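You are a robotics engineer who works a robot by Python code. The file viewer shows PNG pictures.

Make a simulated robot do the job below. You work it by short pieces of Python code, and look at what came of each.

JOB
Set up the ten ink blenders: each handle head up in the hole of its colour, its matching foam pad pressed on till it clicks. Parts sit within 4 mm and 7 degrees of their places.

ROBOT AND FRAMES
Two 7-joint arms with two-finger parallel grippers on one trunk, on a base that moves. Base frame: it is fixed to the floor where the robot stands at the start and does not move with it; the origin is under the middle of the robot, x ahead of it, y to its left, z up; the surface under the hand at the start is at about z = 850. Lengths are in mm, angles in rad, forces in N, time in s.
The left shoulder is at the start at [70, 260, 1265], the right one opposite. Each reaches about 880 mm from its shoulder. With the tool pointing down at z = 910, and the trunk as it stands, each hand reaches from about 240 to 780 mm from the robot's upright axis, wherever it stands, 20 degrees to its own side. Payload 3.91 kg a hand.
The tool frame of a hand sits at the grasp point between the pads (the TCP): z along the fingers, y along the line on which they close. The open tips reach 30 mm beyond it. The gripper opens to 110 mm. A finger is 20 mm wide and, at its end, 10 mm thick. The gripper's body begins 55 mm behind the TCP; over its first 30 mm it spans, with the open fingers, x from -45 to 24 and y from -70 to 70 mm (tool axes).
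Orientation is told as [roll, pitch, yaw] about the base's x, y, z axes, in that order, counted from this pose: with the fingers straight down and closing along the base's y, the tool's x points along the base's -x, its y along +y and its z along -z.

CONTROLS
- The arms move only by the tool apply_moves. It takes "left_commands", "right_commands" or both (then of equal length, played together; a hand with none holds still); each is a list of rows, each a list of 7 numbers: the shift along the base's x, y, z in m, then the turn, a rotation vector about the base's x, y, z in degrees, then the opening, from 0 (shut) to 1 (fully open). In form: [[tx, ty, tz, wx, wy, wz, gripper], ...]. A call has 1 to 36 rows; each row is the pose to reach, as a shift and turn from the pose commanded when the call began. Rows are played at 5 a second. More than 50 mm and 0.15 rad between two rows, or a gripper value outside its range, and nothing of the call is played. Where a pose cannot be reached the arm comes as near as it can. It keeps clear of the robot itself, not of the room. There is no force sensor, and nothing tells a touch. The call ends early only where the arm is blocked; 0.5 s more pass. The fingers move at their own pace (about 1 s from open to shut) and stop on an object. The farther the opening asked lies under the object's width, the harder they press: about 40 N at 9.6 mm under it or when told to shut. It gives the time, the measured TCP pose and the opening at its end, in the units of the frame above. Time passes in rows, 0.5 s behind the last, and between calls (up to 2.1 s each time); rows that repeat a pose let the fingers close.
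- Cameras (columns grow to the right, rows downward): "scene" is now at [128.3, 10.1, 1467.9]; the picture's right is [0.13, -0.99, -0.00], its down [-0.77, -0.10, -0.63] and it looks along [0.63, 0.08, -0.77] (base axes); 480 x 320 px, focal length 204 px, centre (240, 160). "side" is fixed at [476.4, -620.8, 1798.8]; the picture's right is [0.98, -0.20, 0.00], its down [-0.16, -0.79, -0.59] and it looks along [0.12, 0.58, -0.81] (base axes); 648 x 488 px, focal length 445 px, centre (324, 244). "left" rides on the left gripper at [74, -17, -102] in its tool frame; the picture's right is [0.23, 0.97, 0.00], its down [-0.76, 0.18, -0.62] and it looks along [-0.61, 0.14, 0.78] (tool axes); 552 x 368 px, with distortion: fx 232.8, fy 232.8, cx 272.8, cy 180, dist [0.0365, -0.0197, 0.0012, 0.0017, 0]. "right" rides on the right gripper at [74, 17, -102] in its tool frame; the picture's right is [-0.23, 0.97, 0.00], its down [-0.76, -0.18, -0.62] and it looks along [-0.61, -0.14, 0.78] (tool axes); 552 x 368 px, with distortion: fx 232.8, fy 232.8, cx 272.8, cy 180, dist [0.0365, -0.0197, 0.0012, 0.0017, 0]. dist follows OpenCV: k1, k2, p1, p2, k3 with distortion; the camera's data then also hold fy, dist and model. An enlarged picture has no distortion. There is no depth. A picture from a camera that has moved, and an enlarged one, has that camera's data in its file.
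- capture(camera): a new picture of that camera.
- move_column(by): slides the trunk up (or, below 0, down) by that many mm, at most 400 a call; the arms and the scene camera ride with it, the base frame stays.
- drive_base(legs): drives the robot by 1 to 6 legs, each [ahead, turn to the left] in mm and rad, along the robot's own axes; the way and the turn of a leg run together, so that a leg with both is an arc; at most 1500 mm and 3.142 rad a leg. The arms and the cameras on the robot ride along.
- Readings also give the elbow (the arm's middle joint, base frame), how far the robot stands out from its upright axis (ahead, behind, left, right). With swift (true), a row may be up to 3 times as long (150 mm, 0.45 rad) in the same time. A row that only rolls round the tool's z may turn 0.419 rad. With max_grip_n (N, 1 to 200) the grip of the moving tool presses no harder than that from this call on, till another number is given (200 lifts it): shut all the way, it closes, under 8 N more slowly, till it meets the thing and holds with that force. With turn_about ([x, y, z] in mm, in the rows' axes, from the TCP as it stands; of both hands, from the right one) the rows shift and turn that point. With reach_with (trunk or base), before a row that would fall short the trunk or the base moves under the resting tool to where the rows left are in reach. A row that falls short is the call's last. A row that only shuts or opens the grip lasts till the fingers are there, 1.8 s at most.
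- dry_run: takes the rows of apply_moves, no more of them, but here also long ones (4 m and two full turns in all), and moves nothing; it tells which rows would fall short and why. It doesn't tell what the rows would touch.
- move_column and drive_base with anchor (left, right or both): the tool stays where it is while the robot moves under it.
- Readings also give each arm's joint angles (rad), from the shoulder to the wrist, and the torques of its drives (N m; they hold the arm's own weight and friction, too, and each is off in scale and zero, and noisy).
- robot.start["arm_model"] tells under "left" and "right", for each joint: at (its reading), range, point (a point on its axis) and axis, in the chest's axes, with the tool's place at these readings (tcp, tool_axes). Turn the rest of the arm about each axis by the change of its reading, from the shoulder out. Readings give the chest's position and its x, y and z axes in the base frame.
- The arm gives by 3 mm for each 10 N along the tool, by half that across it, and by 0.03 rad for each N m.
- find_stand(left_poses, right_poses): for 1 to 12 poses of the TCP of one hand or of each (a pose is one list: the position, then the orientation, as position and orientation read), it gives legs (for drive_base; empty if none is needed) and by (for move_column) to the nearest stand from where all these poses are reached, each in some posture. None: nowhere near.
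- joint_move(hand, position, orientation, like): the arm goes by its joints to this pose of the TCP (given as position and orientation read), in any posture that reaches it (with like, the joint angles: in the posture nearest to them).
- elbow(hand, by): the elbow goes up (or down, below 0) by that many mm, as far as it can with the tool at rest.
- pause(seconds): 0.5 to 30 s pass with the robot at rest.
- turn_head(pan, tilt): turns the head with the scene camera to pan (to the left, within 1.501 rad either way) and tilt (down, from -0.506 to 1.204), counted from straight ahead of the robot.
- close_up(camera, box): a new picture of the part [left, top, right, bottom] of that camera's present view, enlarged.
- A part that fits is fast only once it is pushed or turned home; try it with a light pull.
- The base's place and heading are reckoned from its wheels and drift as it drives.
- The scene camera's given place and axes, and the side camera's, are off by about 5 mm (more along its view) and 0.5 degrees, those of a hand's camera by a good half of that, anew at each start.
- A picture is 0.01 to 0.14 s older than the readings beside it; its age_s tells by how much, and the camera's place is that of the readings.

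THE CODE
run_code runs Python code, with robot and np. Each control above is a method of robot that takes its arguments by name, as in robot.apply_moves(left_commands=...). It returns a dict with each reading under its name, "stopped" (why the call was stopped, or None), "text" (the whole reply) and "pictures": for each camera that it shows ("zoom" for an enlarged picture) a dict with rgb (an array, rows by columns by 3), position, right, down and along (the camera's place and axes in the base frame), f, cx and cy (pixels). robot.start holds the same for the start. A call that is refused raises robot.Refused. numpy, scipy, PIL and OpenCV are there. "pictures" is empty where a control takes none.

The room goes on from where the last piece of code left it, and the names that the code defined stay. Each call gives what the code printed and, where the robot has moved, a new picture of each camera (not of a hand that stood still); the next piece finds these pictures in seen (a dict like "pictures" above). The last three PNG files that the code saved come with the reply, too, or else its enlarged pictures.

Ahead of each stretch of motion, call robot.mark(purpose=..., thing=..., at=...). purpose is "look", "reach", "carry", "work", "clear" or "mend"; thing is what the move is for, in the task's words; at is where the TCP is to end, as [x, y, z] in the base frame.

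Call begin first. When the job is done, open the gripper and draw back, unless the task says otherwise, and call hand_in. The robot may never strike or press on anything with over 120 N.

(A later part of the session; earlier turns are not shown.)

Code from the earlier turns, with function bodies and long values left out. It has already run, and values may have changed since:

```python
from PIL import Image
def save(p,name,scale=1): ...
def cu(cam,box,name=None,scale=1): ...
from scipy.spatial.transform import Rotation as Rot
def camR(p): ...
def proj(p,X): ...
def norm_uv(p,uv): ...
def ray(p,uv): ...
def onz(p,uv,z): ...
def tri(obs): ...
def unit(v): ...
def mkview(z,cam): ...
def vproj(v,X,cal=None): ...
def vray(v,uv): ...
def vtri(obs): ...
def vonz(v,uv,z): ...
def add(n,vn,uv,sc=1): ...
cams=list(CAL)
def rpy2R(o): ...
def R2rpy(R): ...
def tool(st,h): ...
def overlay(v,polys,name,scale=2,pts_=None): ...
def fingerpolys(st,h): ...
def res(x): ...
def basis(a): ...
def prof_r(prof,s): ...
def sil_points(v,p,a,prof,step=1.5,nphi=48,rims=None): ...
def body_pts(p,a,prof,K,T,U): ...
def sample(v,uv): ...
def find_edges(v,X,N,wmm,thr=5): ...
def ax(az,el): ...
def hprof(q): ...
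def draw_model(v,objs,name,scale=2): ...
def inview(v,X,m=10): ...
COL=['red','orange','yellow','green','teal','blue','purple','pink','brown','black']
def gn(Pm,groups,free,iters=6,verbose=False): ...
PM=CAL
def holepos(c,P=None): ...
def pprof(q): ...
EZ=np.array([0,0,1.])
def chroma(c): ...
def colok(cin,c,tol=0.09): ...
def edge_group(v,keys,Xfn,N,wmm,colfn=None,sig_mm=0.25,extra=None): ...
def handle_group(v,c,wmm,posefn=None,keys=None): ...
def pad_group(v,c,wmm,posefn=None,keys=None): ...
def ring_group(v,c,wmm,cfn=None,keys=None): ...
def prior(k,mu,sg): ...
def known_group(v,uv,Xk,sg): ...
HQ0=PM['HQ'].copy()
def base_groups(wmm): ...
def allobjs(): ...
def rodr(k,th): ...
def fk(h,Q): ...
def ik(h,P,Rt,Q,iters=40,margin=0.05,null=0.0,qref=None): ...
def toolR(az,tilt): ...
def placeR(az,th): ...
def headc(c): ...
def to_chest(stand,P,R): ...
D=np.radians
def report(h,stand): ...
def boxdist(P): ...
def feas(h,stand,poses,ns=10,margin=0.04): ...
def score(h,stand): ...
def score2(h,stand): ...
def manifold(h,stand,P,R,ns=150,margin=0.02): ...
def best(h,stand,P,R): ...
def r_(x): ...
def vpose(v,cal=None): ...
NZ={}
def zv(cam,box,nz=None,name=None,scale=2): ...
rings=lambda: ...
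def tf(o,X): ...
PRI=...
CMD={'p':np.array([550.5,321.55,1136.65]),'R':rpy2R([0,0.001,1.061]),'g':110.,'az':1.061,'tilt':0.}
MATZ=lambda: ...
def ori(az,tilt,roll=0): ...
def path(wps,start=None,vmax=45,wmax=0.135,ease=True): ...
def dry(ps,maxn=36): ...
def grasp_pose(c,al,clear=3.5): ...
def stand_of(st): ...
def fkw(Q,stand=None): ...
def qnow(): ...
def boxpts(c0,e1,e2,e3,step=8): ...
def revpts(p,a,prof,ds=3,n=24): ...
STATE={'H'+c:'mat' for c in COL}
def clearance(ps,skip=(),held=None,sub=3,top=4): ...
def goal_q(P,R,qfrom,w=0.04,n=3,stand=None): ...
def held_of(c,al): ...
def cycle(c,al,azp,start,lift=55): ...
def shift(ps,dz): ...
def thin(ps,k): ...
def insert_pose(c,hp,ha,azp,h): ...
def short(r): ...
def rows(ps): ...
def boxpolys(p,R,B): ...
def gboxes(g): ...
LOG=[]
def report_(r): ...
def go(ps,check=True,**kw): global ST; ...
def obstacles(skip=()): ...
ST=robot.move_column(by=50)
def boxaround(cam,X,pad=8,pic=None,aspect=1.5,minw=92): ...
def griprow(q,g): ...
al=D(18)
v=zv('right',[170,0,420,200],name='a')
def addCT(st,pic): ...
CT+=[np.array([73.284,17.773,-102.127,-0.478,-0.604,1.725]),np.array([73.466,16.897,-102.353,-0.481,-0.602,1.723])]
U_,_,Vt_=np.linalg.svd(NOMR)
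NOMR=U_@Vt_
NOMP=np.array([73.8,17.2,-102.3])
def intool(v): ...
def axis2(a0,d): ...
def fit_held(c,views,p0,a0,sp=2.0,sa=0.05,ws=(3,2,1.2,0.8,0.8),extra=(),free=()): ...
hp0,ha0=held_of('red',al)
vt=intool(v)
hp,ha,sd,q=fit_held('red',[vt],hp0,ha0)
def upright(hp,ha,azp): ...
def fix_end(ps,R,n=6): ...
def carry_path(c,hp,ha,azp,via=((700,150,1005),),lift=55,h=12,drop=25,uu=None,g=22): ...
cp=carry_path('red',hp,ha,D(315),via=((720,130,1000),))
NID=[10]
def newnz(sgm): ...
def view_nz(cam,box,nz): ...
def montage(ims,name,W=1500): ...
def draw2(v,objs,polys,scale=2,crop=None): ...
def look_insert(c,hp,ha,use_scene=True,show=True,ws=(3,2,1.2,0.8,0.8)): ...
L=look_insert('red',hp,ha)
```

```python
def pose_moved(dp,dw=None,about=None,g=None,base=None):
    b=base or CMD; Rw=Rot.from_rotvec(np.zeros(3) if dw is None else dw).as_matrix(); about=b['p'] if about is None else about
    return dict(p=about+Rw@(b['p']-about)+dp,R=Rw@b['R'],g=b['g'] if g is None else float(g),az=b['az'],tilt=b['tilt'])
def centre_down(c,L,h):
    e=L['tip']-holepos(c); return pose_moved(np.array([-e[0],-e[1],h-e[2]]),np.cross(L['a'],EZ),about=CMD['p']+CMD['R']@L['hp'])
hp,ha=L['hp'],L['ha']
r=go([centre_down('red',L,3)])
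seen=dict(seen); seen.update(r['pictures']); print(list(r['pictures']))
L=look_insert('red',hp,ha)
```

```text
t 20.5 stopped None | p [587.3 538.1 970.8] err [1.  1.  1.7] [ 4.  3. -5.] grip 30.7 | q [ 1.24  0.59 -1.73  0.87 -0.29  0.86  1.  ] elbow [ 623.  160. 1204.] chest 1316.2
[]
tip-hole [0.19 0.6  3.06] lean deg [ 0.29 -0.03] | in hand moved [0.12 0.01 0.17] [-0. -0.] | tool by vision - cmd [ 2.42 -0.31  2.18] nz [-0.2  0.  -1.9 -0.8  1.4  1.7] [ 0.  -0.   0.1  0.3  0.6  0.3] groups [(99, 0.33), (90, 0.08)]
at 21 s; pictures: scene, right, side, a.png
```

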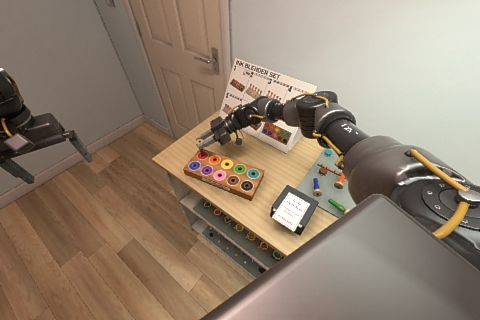

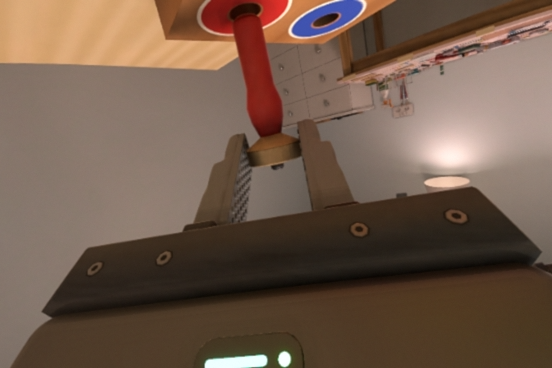

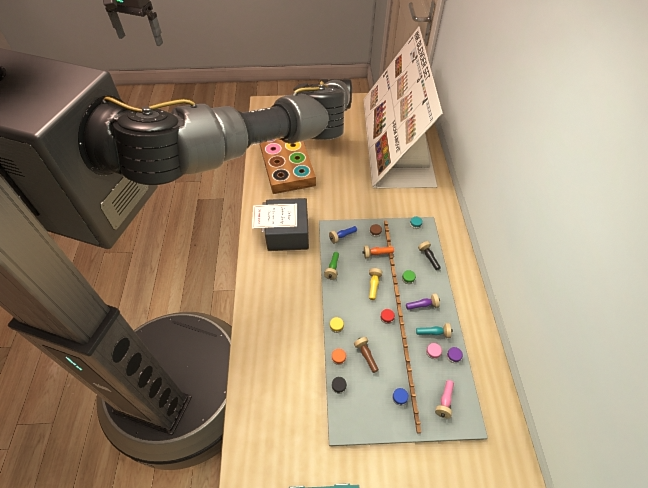

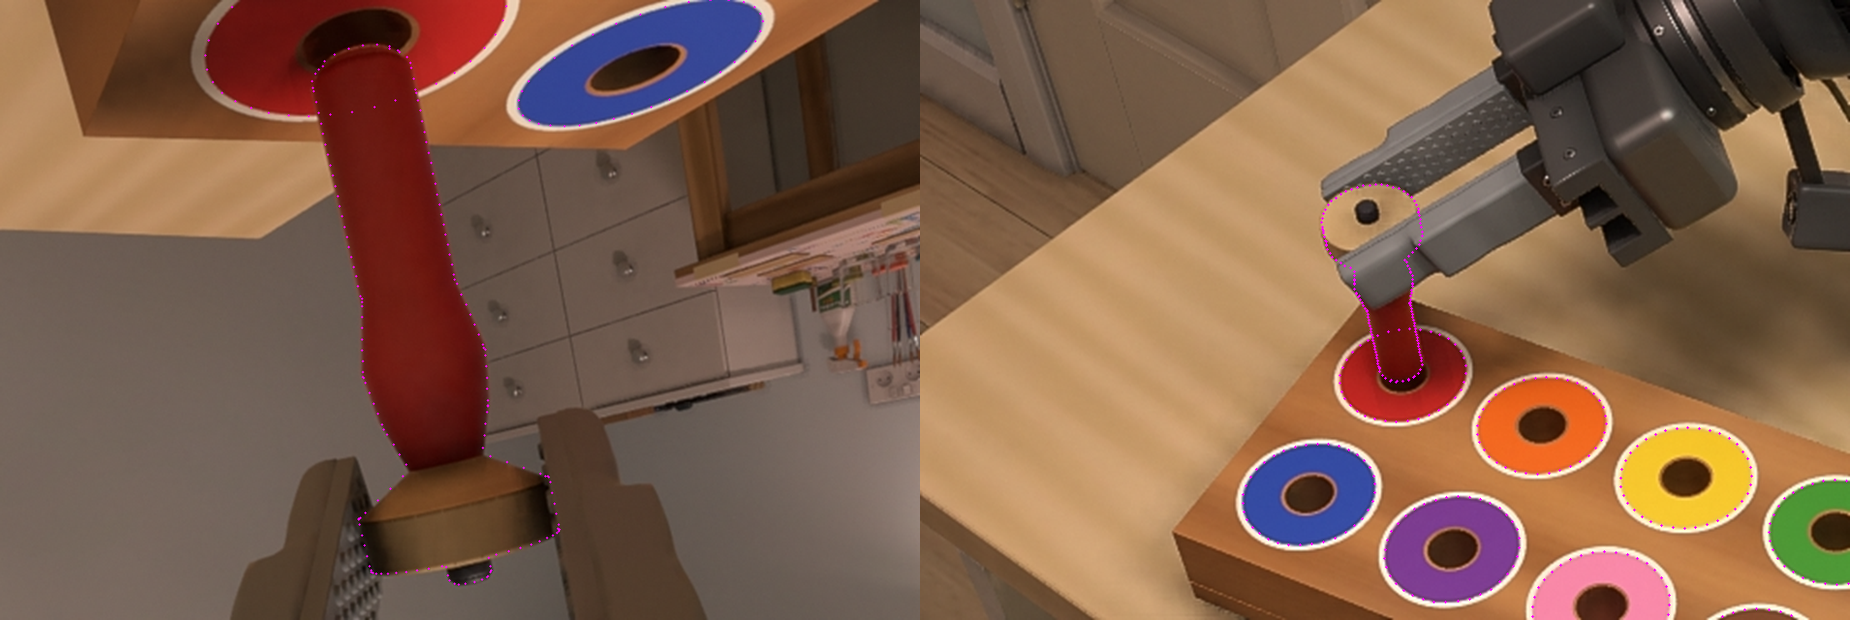

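```python
KEEP=[]; KEEP+=L['vr']+L['vs']
hp,ha=L['hp'],L['ha']
ps=[centre_down('red',L,h) for h in (0,-8,-18,-26,-29)]
print(clearance(ps,top=3))
r=go(ps); print(r['right_joint torques'],LOG[-2]['tau'])
L=look_insert('red',hp,ha)
```

```text
[(25.0, ('tip-', 'holder'), 4), (25.3, ('tip+', 'holder'), 4), (27.2, ('cam', 'holder'), 4)]
t 21.9 stopped None | p [585.4 536.9 940.3] err [-0.3  0.4  3.2] [ 5. -4.  0.] grip 30.7 | q [ 1.19  0.54 -1.74  0.77 -0.26  0.89  0.96] elbow [ 609.  170. 1186.] chest 1317.5
[23.31, 2.99, 5.33, 0.12, 0.69, 0.21, 0.14] [26.88  3.45  7.43 -0.48  1.49  0.46  0.19]
tip-hole [ -0.5   -0.04 -27.74] lean deg [-0.4  -0.33] | in hand moved [-0.35 -0.1   0.45] [0.1 0.2] | tool by vision - cmd [ 1.55 -1.07  3.39] nz [-0.6  0.2 -0.8 -1.2  0.5  0.8] [-0.1 -0.1  0.4  0.3  0.4 -0. ] groups [(56, 0.24), (47, 0.11)]
at 22 s; pictures: scene, right, side, a.png
```

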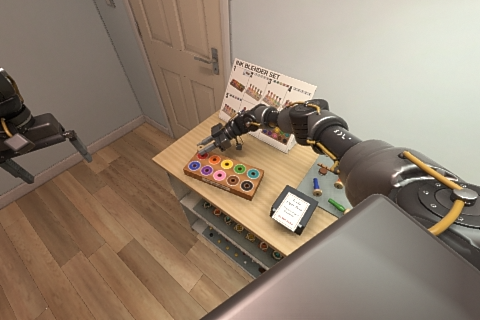

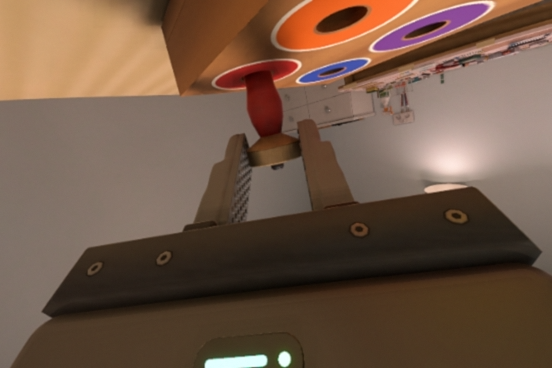

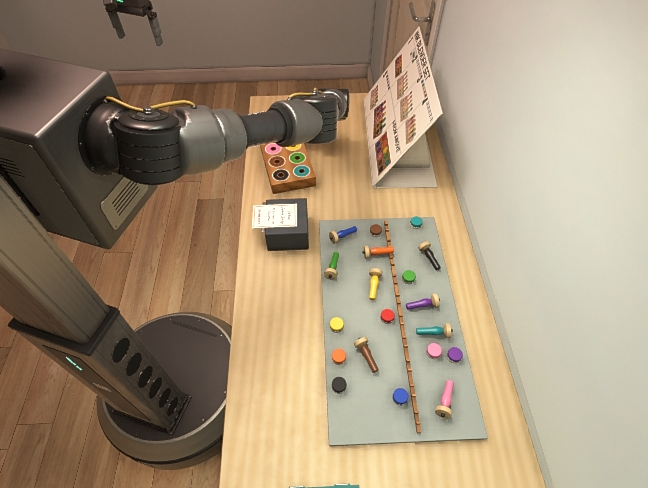

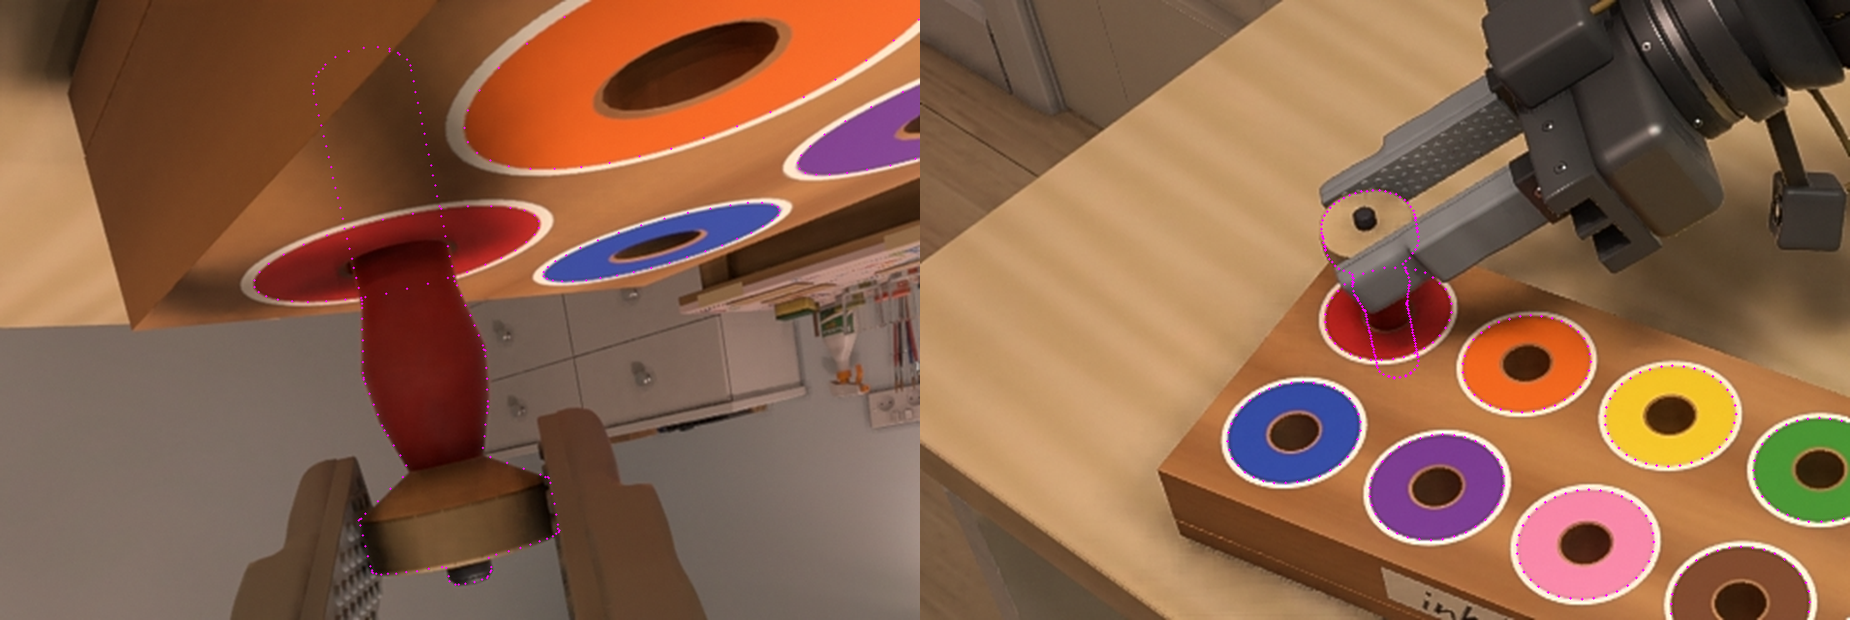

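```python
KEEP+=L['vr']+L['vs']
def fl(p): return [float(x) for x in p]
def release_handle(c,back=45,up=12,g=46):
    q=dict(CMD); ps=griprow(q,g)+path([(q['p']-back*q['R'][:,2]+[0,0,up],q['az'],q['tilt'],g,25)],start=dict(q,g=g))
    STATE['H'+c]='in'; cl=clearance(ps[1:],sub=0,top=2); print('release',cl)
    robot.mark(purpose='clear',thing=c+' handle',at=fl(ps[-1]['p'])); return go(ps)
def reach_path(pre,az,al,g,via=((700,150,1005),),uu=None):
    s0=CMD; P_=[s0['p']]+[np.array(x,float) for x in via]+[pre]
    L_=np.r_[0,np.cumsum(np.linalg.norm(np.diff(np.array(P_),axis=0),axis=1))]; U=L_/L_[-1] if uu is None else [0,*uu,1]
    return path([(p,s0['az']+(az-s0['az'])*u,s0['tilt']+(al-s0['tilt'])*u,g) for p,u in zip(P_[1:],U[1:])])
def plan_handle(c,al,azp,via=((700,150,1005),),via2=None,back=50,g=46,vert=False,uu=None):
    pg,az,zc=grasp_pose(c,al); R=toolR(az,al); pre=pg+(back*EZ if vert else -back*R[:,2]); a=reach_path(pre,az,al,g,via,uu); b=path([(pg,az,al,g,18)],a[-1])
    hp,ha=held_of(c,al); keep=dict(CMD); CMD.update(b[-1]); cp=carry_path(c,hp,ha,azp,via2 or via[::-1]); CMD.update(keep)
    d=[dict(cp[-1],p=cp[-1]['p']-[0,0,40])]; e=[dict(d[0],p=d[0]['p']-45*d[0]['R'][:,2]+[0,0,12],g=46.)]
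    segs=[thin(a,2),b[-1:],cp[1:2]+thin(cp[2:],2),d,e]; print(c,len(a),len(cp),np.cumsum([len(s_) for s_ in segs]),short(dry(sum(segs,[]))))
    print('   reach',clearance(a,top=2),'\n   pick',clearance(b,skip=['H'+c],sub=0,top=5)[2:],'\n   carry',clearance(cp[2:-1],skip=['H'+c],held=(hp,ha,hprof(PM['HQ'])),sub=0,top=3),'\n   insert',clearance(cp[-1:]+d+e,skip=['H'+c],sub=0,top=3))
    return a
r=release_handle('red')
a=plan_handle('orange',D(33),D(310),via=((700,200,1010),))
```

```text
release [(12.3, ('tip-', 'Hred'), 0), (14.6, ('tip+', 'Hred'), 0)]
t 23.4 stopped None | p [614.2 507.8 971. ] err [-0.1 -0.4  1.8] [ 1. -0. -2.] grip 45.7 | q [ 1.23  0.67 -1.72  0.9  -0.29  0.89  0.95] elbow [ 639.  138. 1206.] chest 1317.0
orange 15 17 [ 8  9 18 19 20] OK every row is in reach
   reach [(30.6, ('tip-', 'Hred'), 0), (31.3, ('tip+', 'Horange'), 14)] 
   pick [(20.5, ('fing+', 'Hyellow'), 1), (22.3, ('tip+', 'Hyellow'), 1), (22.8, ('fing+', 'mat'), 1)] 
   carry [(24.1, ('held', 'holder'), 12), (46.7, ('tip-', 'Hred'), 12), (59.1, ('tip+', 'Hred'), 12)] 
   insert [(20.9, ('tip-', 'Hred'), 0), (29.9, ('tip+', 'holder'), 0), (30.9, ('cam', 'holder'), 0)]
at 23 s; pictures: scene, right, side
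```

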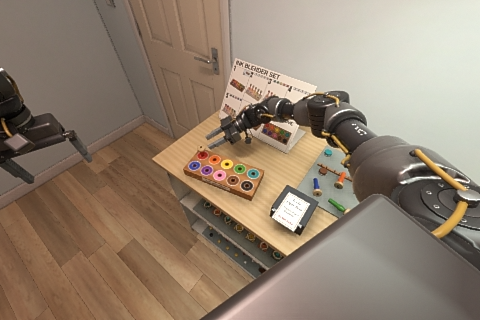

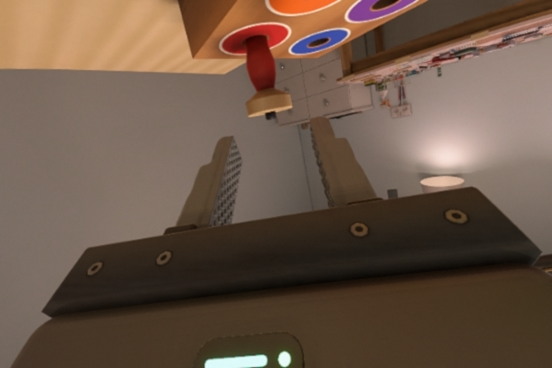

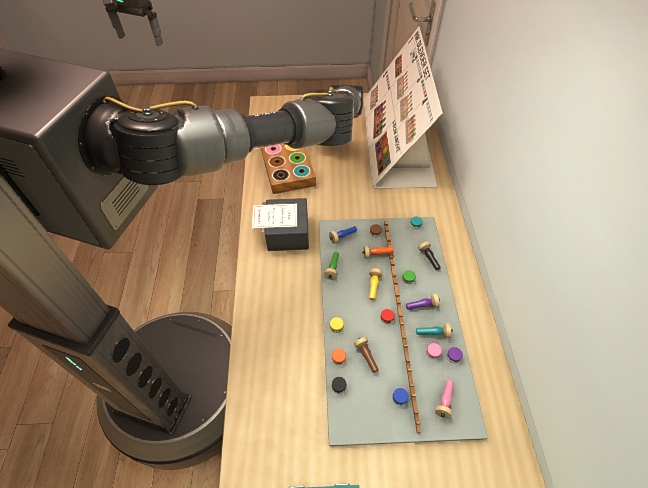

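```python
CMD['p']=CMD['p']+[0.4,0,0.8]
def tool_by_vision(v0,P=None):
    P=P or PM; Rw,pw=vpose(v0,P); Rt,pt=vpose(intool(v0),P); Rr=Rw@Rt.T; return pw-Rr@pt,Rr
def look_mat(c,kind='H'):
    k1=newnz([0.9,0.9,0.9,2,2,2]); v=view_nz('right',[130,0,430,200],k1)
    for w in (3,2,1.2,0.8):
        G=[handle_group(v,k,w) for k in COL if STATE['H'+k]=='mat' and inview(v,headc(k),0)]+[pad_group(v,k,w) for k in COL if STATE['P'+k]=='mat']
        G=[g for g in G if g]; gn(PM,G+[NZ[k1]],[k1],3)
    g=(handle_group if kind=='H' else pad_group)(v,c,0.8); r_=g[1](PM); pt,Rt=tool_by_vision(v)
    print('look',c,'edges',len(r_),'median',np.median(np.abs(r_)).round(2),'tool by vision - cmd',(pt-CMD['p']).round(2),'nz',PM[k1].round(1))
    assert len(r_)>30 and np.median(np.abs(r_))<0.3 and np.linalg.norm(pt-CMD['p'])<5
    return v,pt-CMD['p']
def pick_handle(c,al,a,g=46,clear=4.0):
    pg,az,zc=grasp_pose(c,al,clear); robot.mark(purpose='reach',thing=c+' handle',at=fl(pg)); go(a)
    v,e=look_mat(c); 
    b=path([(pg-0.6*e,az,al,g,18)]); go(b+[b[-1]]+griprow(b[-1],22))
    assert 29<ST['right_grip_width']<33
    STATE['H'+c]='held'; hp0,ha0=held_of(c,al); vt=intool(zv('right',[170,0,420,200]))
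    hp,ha,sd,q=fit_held(c,[vt],hp0,ha0); print('held',hp.round(2),ha,'plan',hp0.round(1),ha0,q,'head',(hp+70.7*ha).round(1))
    montage([draw2(v,[o for o,k in zip(allobjs(),['H'+k for k in COL]+['P'+k for k in COL]) if STATE[k]=='mat' or k=='H'+c],[]),draw2(vt,[(hp,ha,hprof(PM['HQ']))],[])],'b')
    assert q[0]>50 and q[1]<0.15
    return hp,ha
def carry_handle(c,hp,ha,azp,minclear=8,**kw):
    kw.setdefault('h',5); kw.setdefault('drop',28); cp=carry_path(c,hp,ha,azp,**kw); cl=clearance(cp[2:-1],held=(hp,ha,hprof(PM['HQ'])),sub=0,top=3); print('carry',len(cp),cl); assert cl[0][0]>minclear
    robot.mark(purpose='carry',thing=c+' handle',at=fl(cp[-1]['p']-[0,0,33])); go(cp)
    return look_insert(c,hp,ha)
hp,ha=pick_handle('orange',D(33),a)
L=carry_handle('orange',hp,ha,D(310),via=((700,200,1010),))
```

```text
t 27.0 stopped None | p [672.8  16.  933.9] err [-0.5  1.4 -0.6] [-1. -2.  3.] grip 45.7 | q [ 1.57  1.38 -2.33  2.29 -1.27 -1.    0.56] elbow [ 675. -116. 1292.] chest 1314.8
look orange edges 176 median 0.13 tool by vision - cmd [-0.94  0.95 -0.79] nz [ 0.3 -0.1  0.9 -0.1  0.3  0.5]
t 28.8 stopped None | p [700.6  11.1 895.4] err [-0.1 -0.8  1.9] [-3.  2.  1.] grip 31.0 | q [ 1.35  1.44 -2.19  2.12 -0.92 -0.99  0.15] elbow [ 666. -141. 1281.] chest 1313.9
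held [59.39 -0.25 61.01] [-0.844  0.001 -0.536] plan [59.4 -0.  60.3] [-0.839 -0.    -0.543] (184, 0.159) head [-0.3 -0.2 23.1]
Traceback (most recent call last):
  File "code38", line 28, in <module>
    hp,ha=pick_handle('orange',D(33),a)
          ~~~~~~~~~~~^^^^^^^^^^^^^^^^^^
  File "code38", line 22, in pick_handle
    assert q[0]>50 and q[1]<0.15
           ^^^^^^^^^^^^^^^^^^^^^
AssertionError
at 29 s; pictures: scene, right, side, b.png
```

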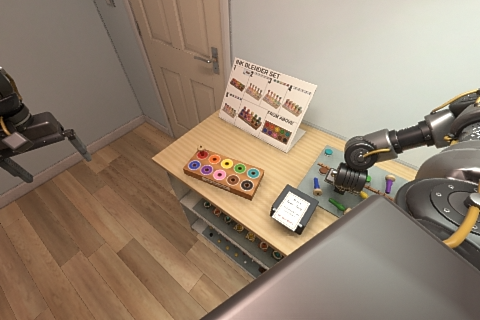

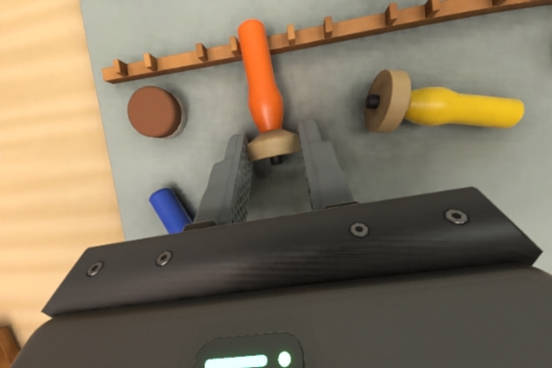

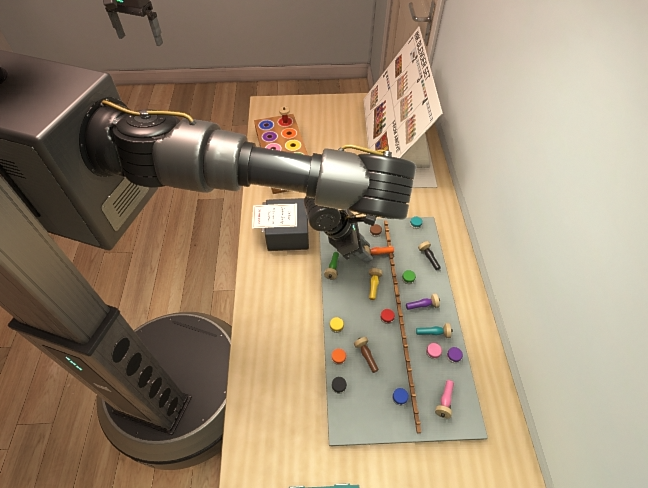

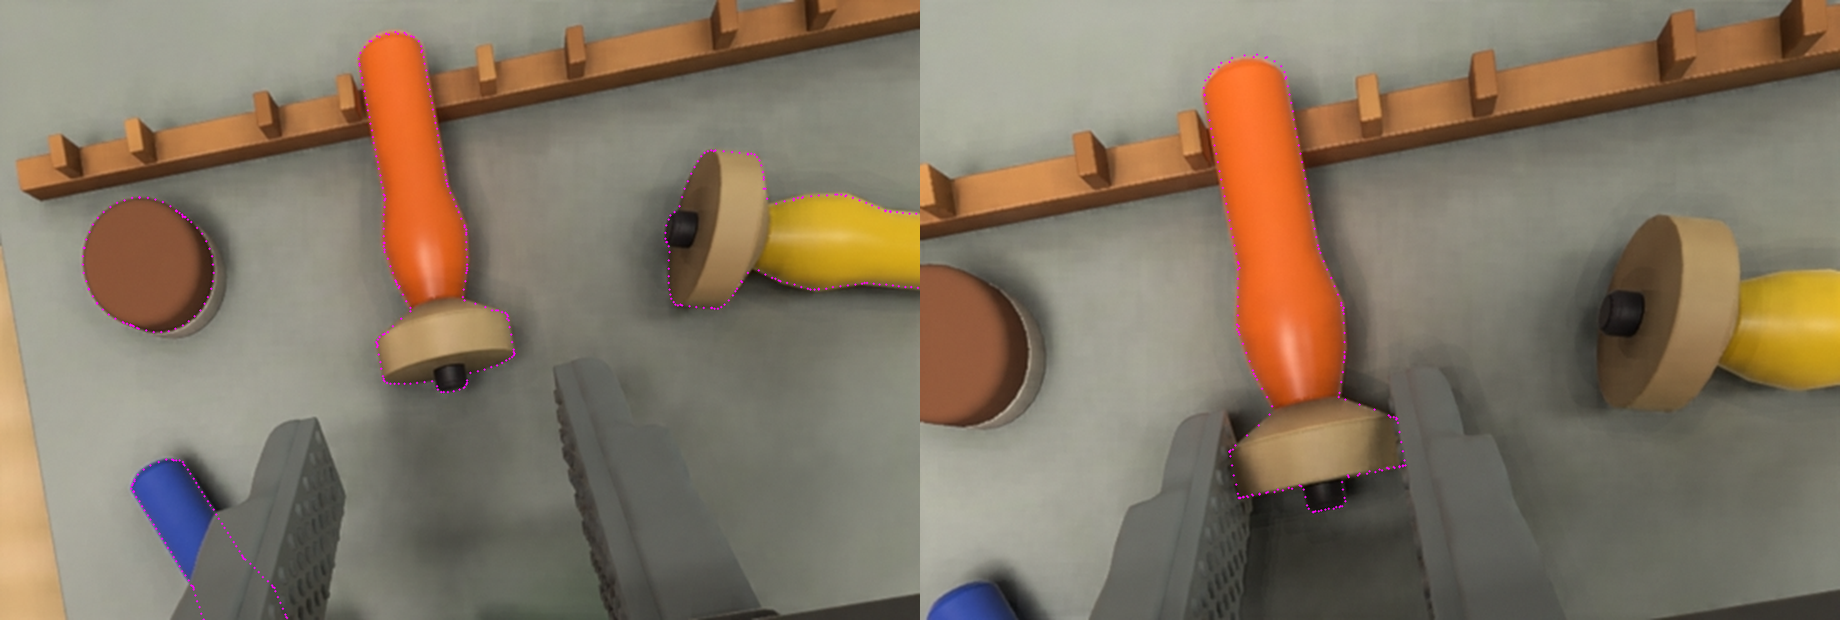

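```python
def hprof(q):
    rs,s1,sb,rb,sn,rn,sh,rh,st,rk,sk,sm,rm,cl,cr=q
    return np.array([(0,rs-cr),(cl,rs),(s1,rs),(sb,rb),(sm,rm),(sn,rn),(sh,rh),(st,rh),(st+0.01,rk),(sk-0.8,rk),(sk,rk-0.8)])
if len(PM['HQ'])==13: PM['HQ']=np.r_[PM['HQ'],1.35,1.4]
PRI[4]=prior('HQ',np.r_[HQ0,1.35,1.4],np.r_[np.full(13,2.),0.5,0.5])
vo=view_nz('right',[170,0,420,200],newnz([0.9,0.9,0.9,2,2,2])); vo2=view_nz('right',[340,40,552,180],vo['nz']); vo3=view_nz('right',[90,60,250,240],vo['nz'])
PM['To']=np.r_[PM['T'][:3],0,0]; hao=axis2(held_of('orange',D(33))[1],PM['T'][3:])
vred=intool(v); hpr,har,_,_=fit_held('red',[vred],*held_of('red',D(18))); PM['Tr']=np.r_[hpr,0,0]
def extra_groups(w):
    G=[handle_group(intool(vo),'orange',w,lambda P:(P['To'][:3],axis2(hao,P['To'][3:])),['To']),handle_group(vred,'red',w,lambda P:(P['Tr'][:3],axis2(har,P['Tr'][3:])),['Tr'])]
    G+=[handle_group(vo2,'yellow',w),handle_group(vo3,'blue',w),pad_group(vo3,'brown',w)]+[ring_group(x,k,w) for x in KEEP for k in COL]
    G=[g for g in G if g]
    G+=[([k],(lambda k,a0:lambda P:np.array([(P[k][:3]+70.7*axis2(a0,P[k][3:]))[1]/0.15]))(k,a0),None,1) for k,a0 in(('To',hao),('Tr',har))]
    return G
for w in (1.5,1.0,0.8):
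    G=base_groups(w)+extra_groups(w); sd=gn(PM,G+PRI+list(NZ.values()),[k for k in PM if k!='T'],3)
for k in cams+['odo','B','BQ','PQ','HQ','To','Tr']: print(k,PM[k],sd[k])
for k in NZ: print(k,PM[k].round(1))
hp,ha,sd,q=fit_held('orange',[intool(vo)],*held_of('orange',D(33))); print(hp,ha,q,hp+70.7*ha)
draw_model(intool(vo),[(hp,ha,hprof(PM['HQ']))],'a');
```

```text
scene [ 5.449 -3.535 -3.859 -2.711 -0.474  6.455] [0.592 0.601 0.559 0.95  0.981 0.922]
side [ -2.141   1.724 -11.349   1.73    1.087   2.3  ] [0.926 0.861 0.811 0.665 0.829 0.931]
left [ 2.641  1.796  5.833 -1.567 -0.008  3.031] [0.423 0.469 0.594 1.811 1.49  1.575]
right [-1.335  1.402  4.562  3.554  4.265 -0.356] [0.17  0.337 0.389 0.947 0.881 0.793]
odo [ 0.148 -0.52  17.511] [0.491 0.657 0.99 ]
B [553.024 430.898 890.129   0.074] [0.342 0.367 0.437 0.001]
BQ [58.004 61.924 22.934 25.   ] [0.044 0.046 0.019 2.   ]
PQ [874.886  15.785   7.955   0.053] [0.485 0.031 0.134 0.055]
HQ [ 7.728 33.075 44.334 10.277 60.613  6.184 66.727 16.336 75.668  3.723 81.064 53.18   8.908  1.635  1.549] [0.028 0.233 0.203 0.059 0.172 0.132 0.122 0.037 0.114 0.133 0.14  0.239 0.09  0.123 0.133]
To [59.409 -0.238 61.137  0.003  0.002] [0.376 0.22  0.639 0.003 0.01 ]
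Tr [62.821 -1.004 49.718  0.001  0.005] [0.315 0.194 0.572 0.003 0.012]
nz1 [ 0.1 -0.1  0.5  0.7 -0.1 -0.8]
nzs1 [ 0.1  0.  -0.2  0.3 -0.1 -0. ]
nzl0 [ 0.2 -0.1 -0.2  0.1  0.2  0.5]
nzr0 [ 0.1  0.1 -0.2  0.4  1.  -0.1]
nzs0 [ 0.  -0.2  0.2  0.2 -0.2  0.5]
nz2 [-0.   0.1 -0.  -0.2 -0.1  0.2]
nz11 [-0.  0. -0.  0. -0.  0.]
nz12 [ 0. -0.  0.  0.  0.  0.]
nz13 [ 0.1  0.2 -1.1 -0.9  1.4  0.7]
nz14 [ 0.   0.  -0.   0.3  0.3  0.1]
nz15 [-0.3  0.3  0.2 -0.7 -0.4  0.5]
nz16 [-0.2 -0.1  0.3  0.3  0.1 -0.2]
nz17 [ 0. -0.  0. -0.  0.  0.]
nz18 [-0.4  0.9 -0.3 -0.4 -0.6  0.4]
[59.426 -0.227 61.059] [-0.844  0.003 -0.537] (181, 0.136) [-0.218 -0.017 23.099]
at 29 s; pictures: a.png
```

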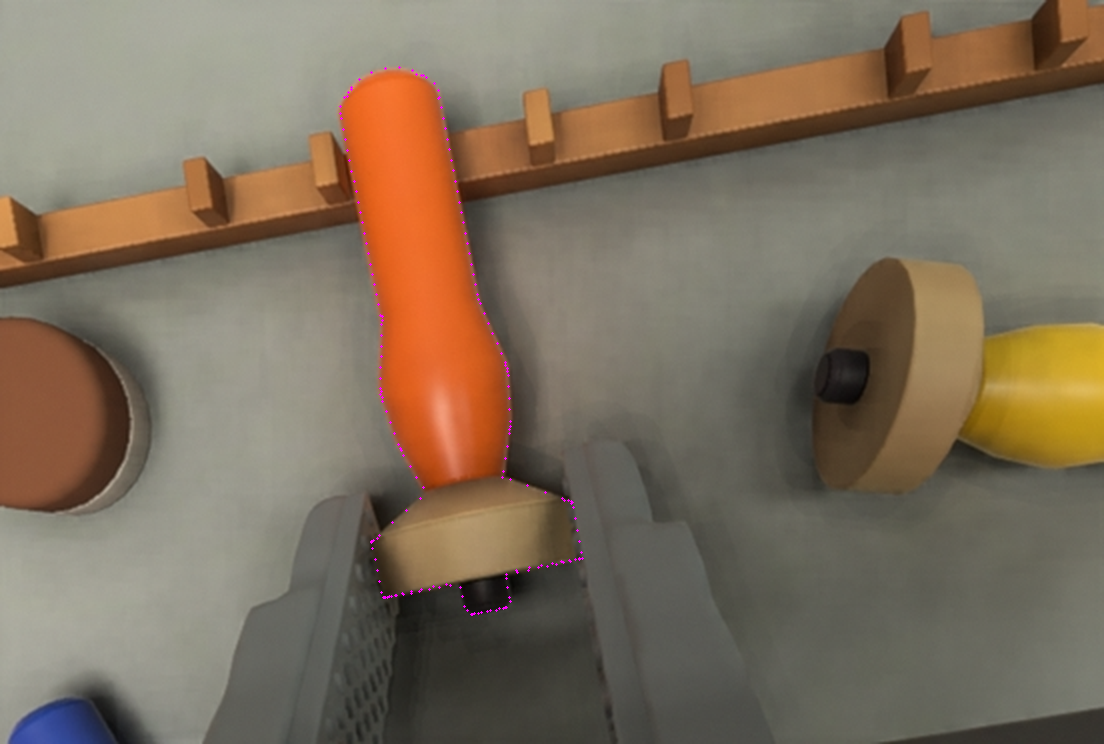

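```python
PM['eb']=np.zeros(4); PRI.append(prior('eb',np.zeros(4),np.full(4,0.5)))
def edge_group(v,keys,Xfn,N,wmm,colfn=None,bias=True):
    X=Xfn(PM); m,n2,sc,ok,cin,cout=find_edges(v,X,N,wmm)
    if colfn is not None: ok&=colfn(cin,cout)
    if ok.sum()<8: return None
    m,n2,sc=m[ok],n2[ok],sc[ok]; ci=cams.index(v['cam']); kb=1. if 'BQ' not in keys else 0.
    fn=lambda P: (((vproj(v,Xfn(P)[ok],P)-m)*n2).sum(1)+kb*P['eb'][ci])/sc
    mmpp=np.linalg.norm(X.mean(0)-v['p0'])/{'scene':204*5,'side':445*5}.get(v['cam'],233*3)
    sg=0.04+0.45*mmpp
    return (list(keys)+[v['cam'],'eb']+v.get('keys',[]),fn,max(0.2,wmm/4),min(1,15/ok.sum())/sg**2)
for w in (1.2,0.8,0.8):
    G=base_groups(w)+extra_groups(w); sd=gn(PM,G+PRI+list(NZ.values()),[k for k in PM if k!='T'],3)
for k in cams+['eb','odo','B','BQ','PQ','HQ','To','Tr']: print(k,PM[k],sd[k])
hp,ha,sd,q=fit_held('orange',[intool(vo)],*held_of('orange',D(33))); print(hp,ha,q,hp+70.7*ha)
draw_model(intool(vo),[(hp,ha,hprof(PM['HQ']))],'a');
```

```text
scene [ 5.418 -3.578 -3.862 -2.791 -0.436  6.447] [0.588 0.6   0.558 0.95  0.978 0.915]
side [ -2.187   1.656 -11.377   1.692   1.102   2.232] [0.915 0.854 0.807 0.657 0.819 0.921]
left [ 2.642  1.811  5.82  -1.497  0.033  2.982] [0.423 0.468 0.593 1.802 1.487 1.572]
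right [-1.331  1.395  4.534  3.534  4.38  -0.392] [0.163 0.335 0.389 0.927 0.861 0.777]
eb [-0.21  -0.281 -0.303 -0.315] [0.05  0.077 0.119 0.089]
odo [ 0.161 -0.552 17.496] [0.489 0.654 0.986]
B [552.996 430.869 890.14    0.074] [0.337 0.366 0.436 0.001]
BQ [58.    61.922 22.938 25.   ] [0.044 0.046 0.019 2.   ]
PQ [874.951  15.9     8.168   0.049] [0.483 0.043 0.135 0.051]
HQ [ 7.903 33.293 44.303 10.434 60.68   6.346 66.778 16.466 75.856  3.813 81.273 53.15   9.12   1.707  1.625] [0.041 0.217 0.193 0.064 0.16  0.125 0.116 0.046 0.118 0.129 0.141 0.219 0.088 0.115 0.124]
To [59.378 -0.272 61.395  0.003 -0.   ] [0.333 0.184 0.574 0.003 0.008]
Tr [62.857 -0.921 49.872  0.     0.003] [0.3   0.173 0.539 0.002 0.01 ]
[59.417 -0.248 61.329] [-0.845  0.003 -0.535] (187, 0.114) [-0.302 -0.027 23.487]
at 29 s; pictures: a.png
```

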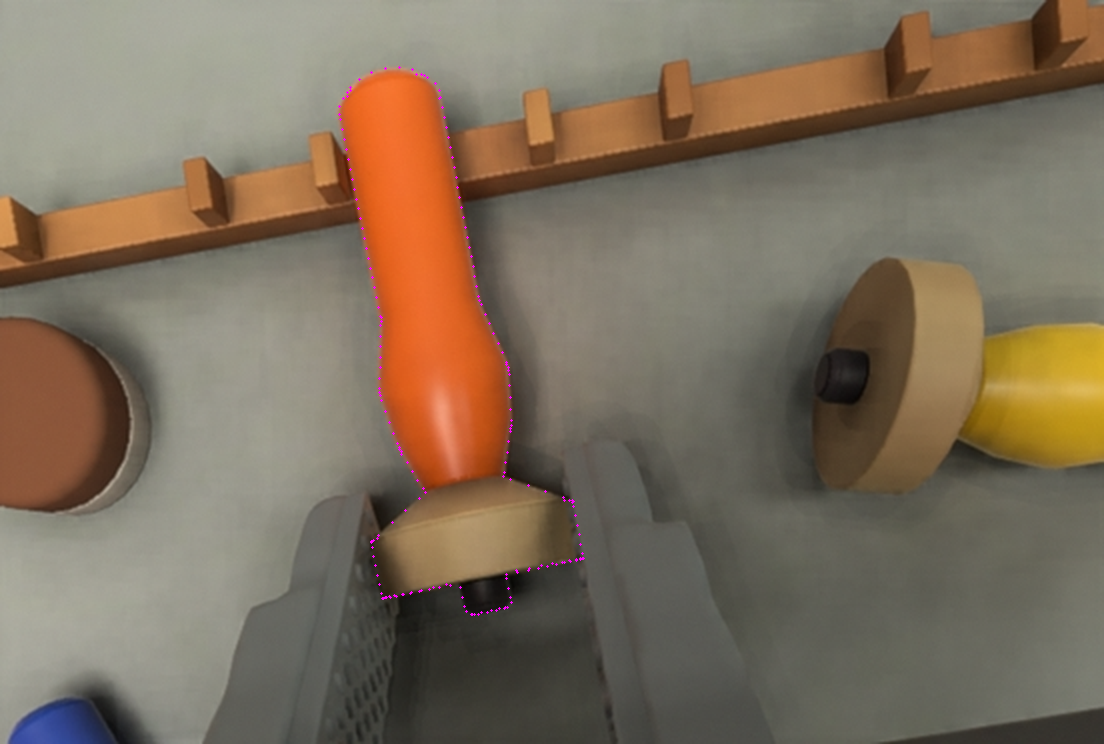

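```python
def pick_handle(c,al,a,g=46,clear=4.0):
    pg,az,zc=grasp_pose(c,al,clear); robot.mark(purpose='reach',thing=c+' handle',at=fl(pg)); go(a)
    v,e=look_mat(c); 
    b=path([(pg-0.5*e,az,al,g,18)]); go(b+[b[-1]]+griprow(b[-1],22))
    assert 29<ST['right_grip_width']<33
    STATE['H'+c]='held'; hp0,ha0=held_of(c,al); vt=intool(zv('right',[170,0,420,200]))
    hp,ha,sd,q=fit_held(c,[vt],hp0,ha0); print('held',hp.round(2),ha,'plan',hp0.round(1),ha0,q,'head',(hp+70.7*ha).round(1))
    if not(q[0]>50 and q[1]<0.22):
        draw_model(vt,[(hp,ha,hprof(PM['HQ']))],'b'); raise RuntimeError('fit')
    return hp,ha
L=carry_handle('orange',hp,ha,D(310),via=((700,200,1010),))
```

```text
carry 17 [(17.2, ('held', 'holder'), 12), (42.8, ('tip-', 'Hred'), 12), (56.1, ('tip+', 'Hred'), 12)]
t 32.6 stopped None | p [590.6 475.5 978.2] err [-1.8 -0.2  0. ] [ 2. -1. -0.] grip 31.0 | q [ 1.18  0.83 -1.52  1.28 -0.51  0.52  0.92] elbow [ 657.   79. 1212.] chest 1314.2
tip-hole [-1.71  0.63  6.33] lean deg [ 0.31 -0.74] | in hand moved [-0.04 -0.09  0.05] [0.1 0.6] | tool by vision - cmd [-1.71  0.15  1.25] nz [-0.3  0.3 -0.9 -1.2  0.6  0.3] [-0.1 -0.1  0.1  0.3  0.1 -0.2] groups [(113, 0.22), (139, 0.08)]
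at 33 s; pictures: scene, right, side, a.png
```

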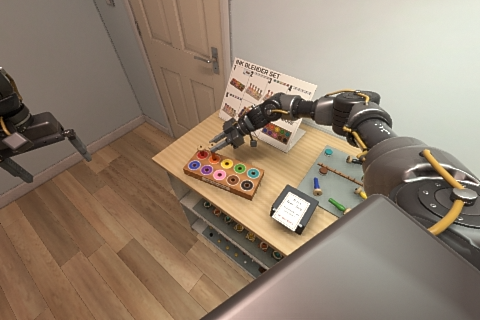

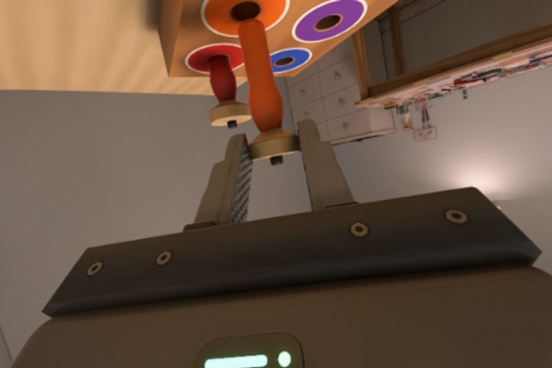

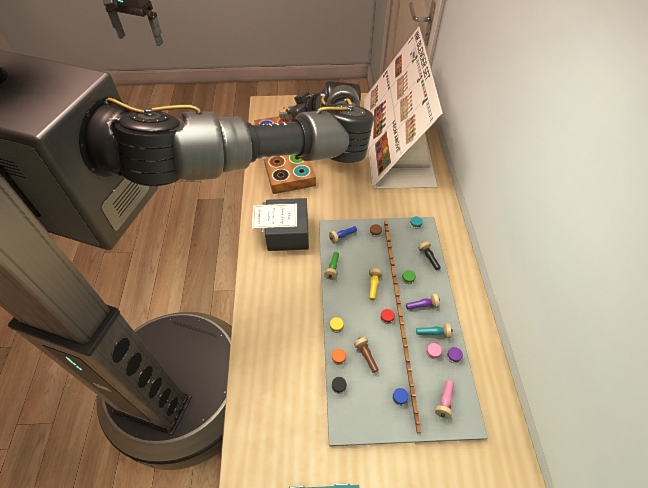

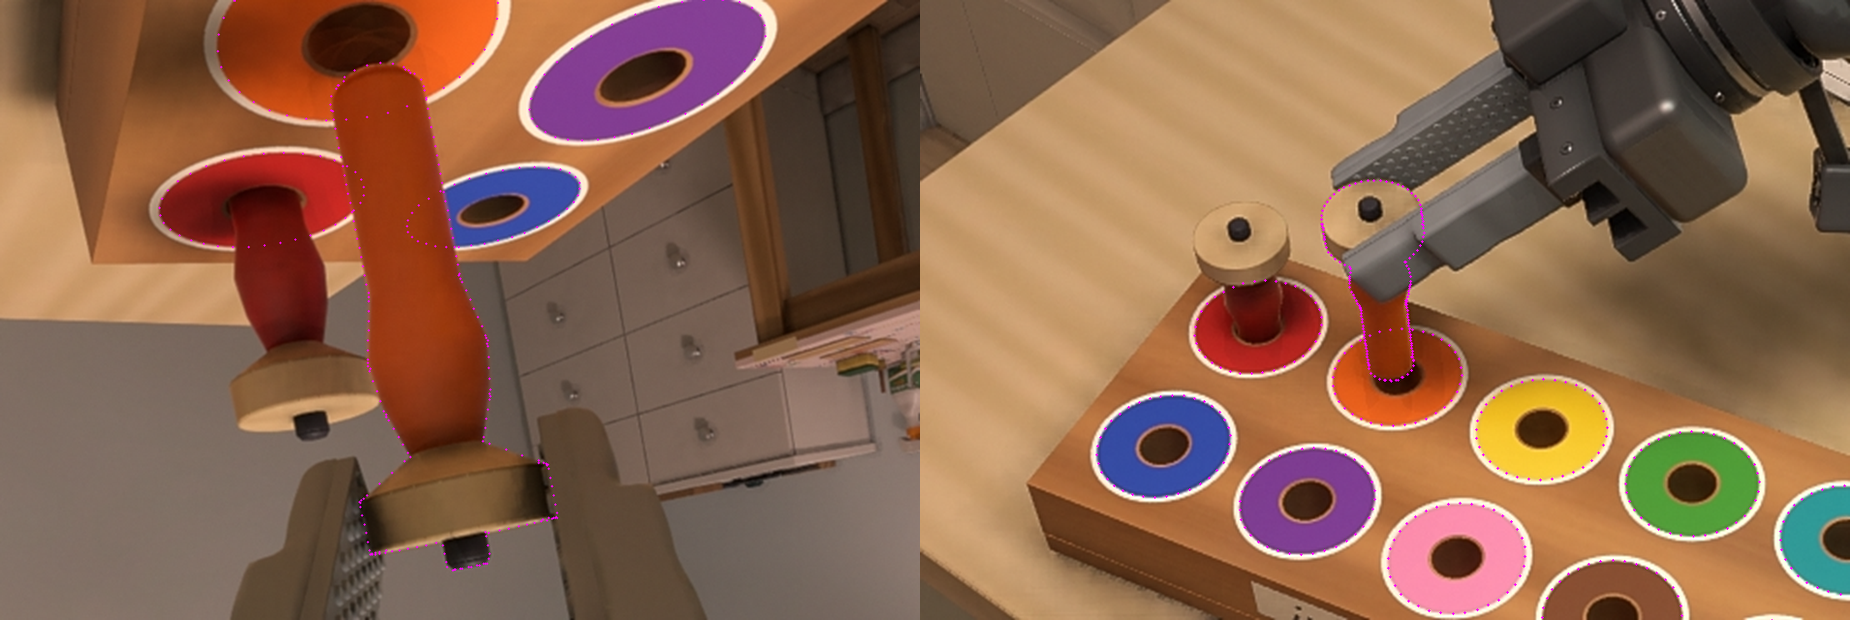

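```python
def insert_handle(c,L,use_scene=True):
    go([centre_down(c,L,h) for h in (2.5,-1,-5)])
    L=look_insert(c,L['hp'],L['ha'],use_scene,ws=(2,1.2,0.8)); e=L['tip']-holepos(c)
    assert e[2]<-2.5 and np.hypot(*e[:2])<1.3,e
    L['tip'][:2]=holepos(c)[:2]+0.7*e[:2]
    go([centre_down(c,L,h) for h in (-13,-22,-27,-29.5)])
    L=look_insert(c,L['hp'],L['ha'],use_scene,ws=(2,1.2,0.8)); e=L['tip']-holepos(c)
    assert e[2]<-26.5,e
    return L
L=insert_handle('orange',L)
r=release_handle('orange')
a=plan_handle('yellow',D(30),D(310),via=((700,200,1010),))
```

```text
t 33.7 stopped None | p [592.4 477.2 966.2] err [-1.3  1.1 -0.9] [ 5. -2. -2.] grip 31.0 | q [ 1.18  0.81 -1.53  1.24 -0.51  0.53  0.91] elbow [ 656.   87. 1205.] chest 1314.2
tip-hole [ 0.84  0.34 -5.54] lean deg [-0.1  -0.13] | in hand moved [-0.04 -0.02  0.08] [0.  0.2] | tool by vision - cmd [-1.05  0.46  0.76] nz [-1.2  0.8 -0.6 -0.7  0.8  1.2] [-0.  -0.1  0.   0.3  0.2 -0. ] groups [(94, 0.2), (119, 0.08)]
t 34.7 stopped None | p [592.  474.9 945.5] err [-1.3 -1.2  2.4] [ 4.  3. -1.] grip 31.0 | q [ 1.14  0.78 -1.54  1.19 -0.49  0.55  0.88] elbow [ 652.   92. 1194.] chest 1314.2
tip-hole [ -0.41  -0.45 -27.89] lean deg [ 0.63 -0.04] | in hand moved [-0.25  0.07  0.39] [-0.2  0.2] | tool by vision - cmd [-0.8  -0.43  2.28] nz [-0.7 -0.9 -1.3  0.2  1.3 -0. ] [-0.1 -0.1  0.1  0.2  0.1 -0.2] groups [(69, 0.35), (84, 0.07)]
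release [(17.6, ('tip+', 'Horange'), 0), (19.0, ('tip-', 'Horange'), 0)]
t 36.5 stopped None | p [617.  445.3 980.7] err [-0.7 -2.1  0.9] [-1. -1. -2.] grip 45.7 | q [ 1.18  0.9  -1.52  1.29 -0.53  0.57  0.88] elbow [ 666.   55. 1219.] chest 1314.2
yellow 15 17 [ 8  9 18 19 20] OK every row is in reach
   reach [(30.5, ('tip+', 'Hyellow'), 14), (30.5, ('tip-', 'Hyellow'), 14)] 
   pick [(7.6, ('fing-', 'rail'), 1), (8.8, ('tip-', 'rail'), 0), (23.7, ('fing+', 'mat'), 1)] 
   carry [(24.3, ('held', 'holder'), 12), (46.2, ('tip-', 'Horange'), 12), (58.6, ('tip+', 'Horange'), 12)] 
   insert [(20.0, ('tip-', 'Horange'), 0), (29.4, ('tip+', 'holder'), 0), (38.9, ('cam', 'holder'), 0)]
at 36 s; pictures: scene, right, side, a.png
```

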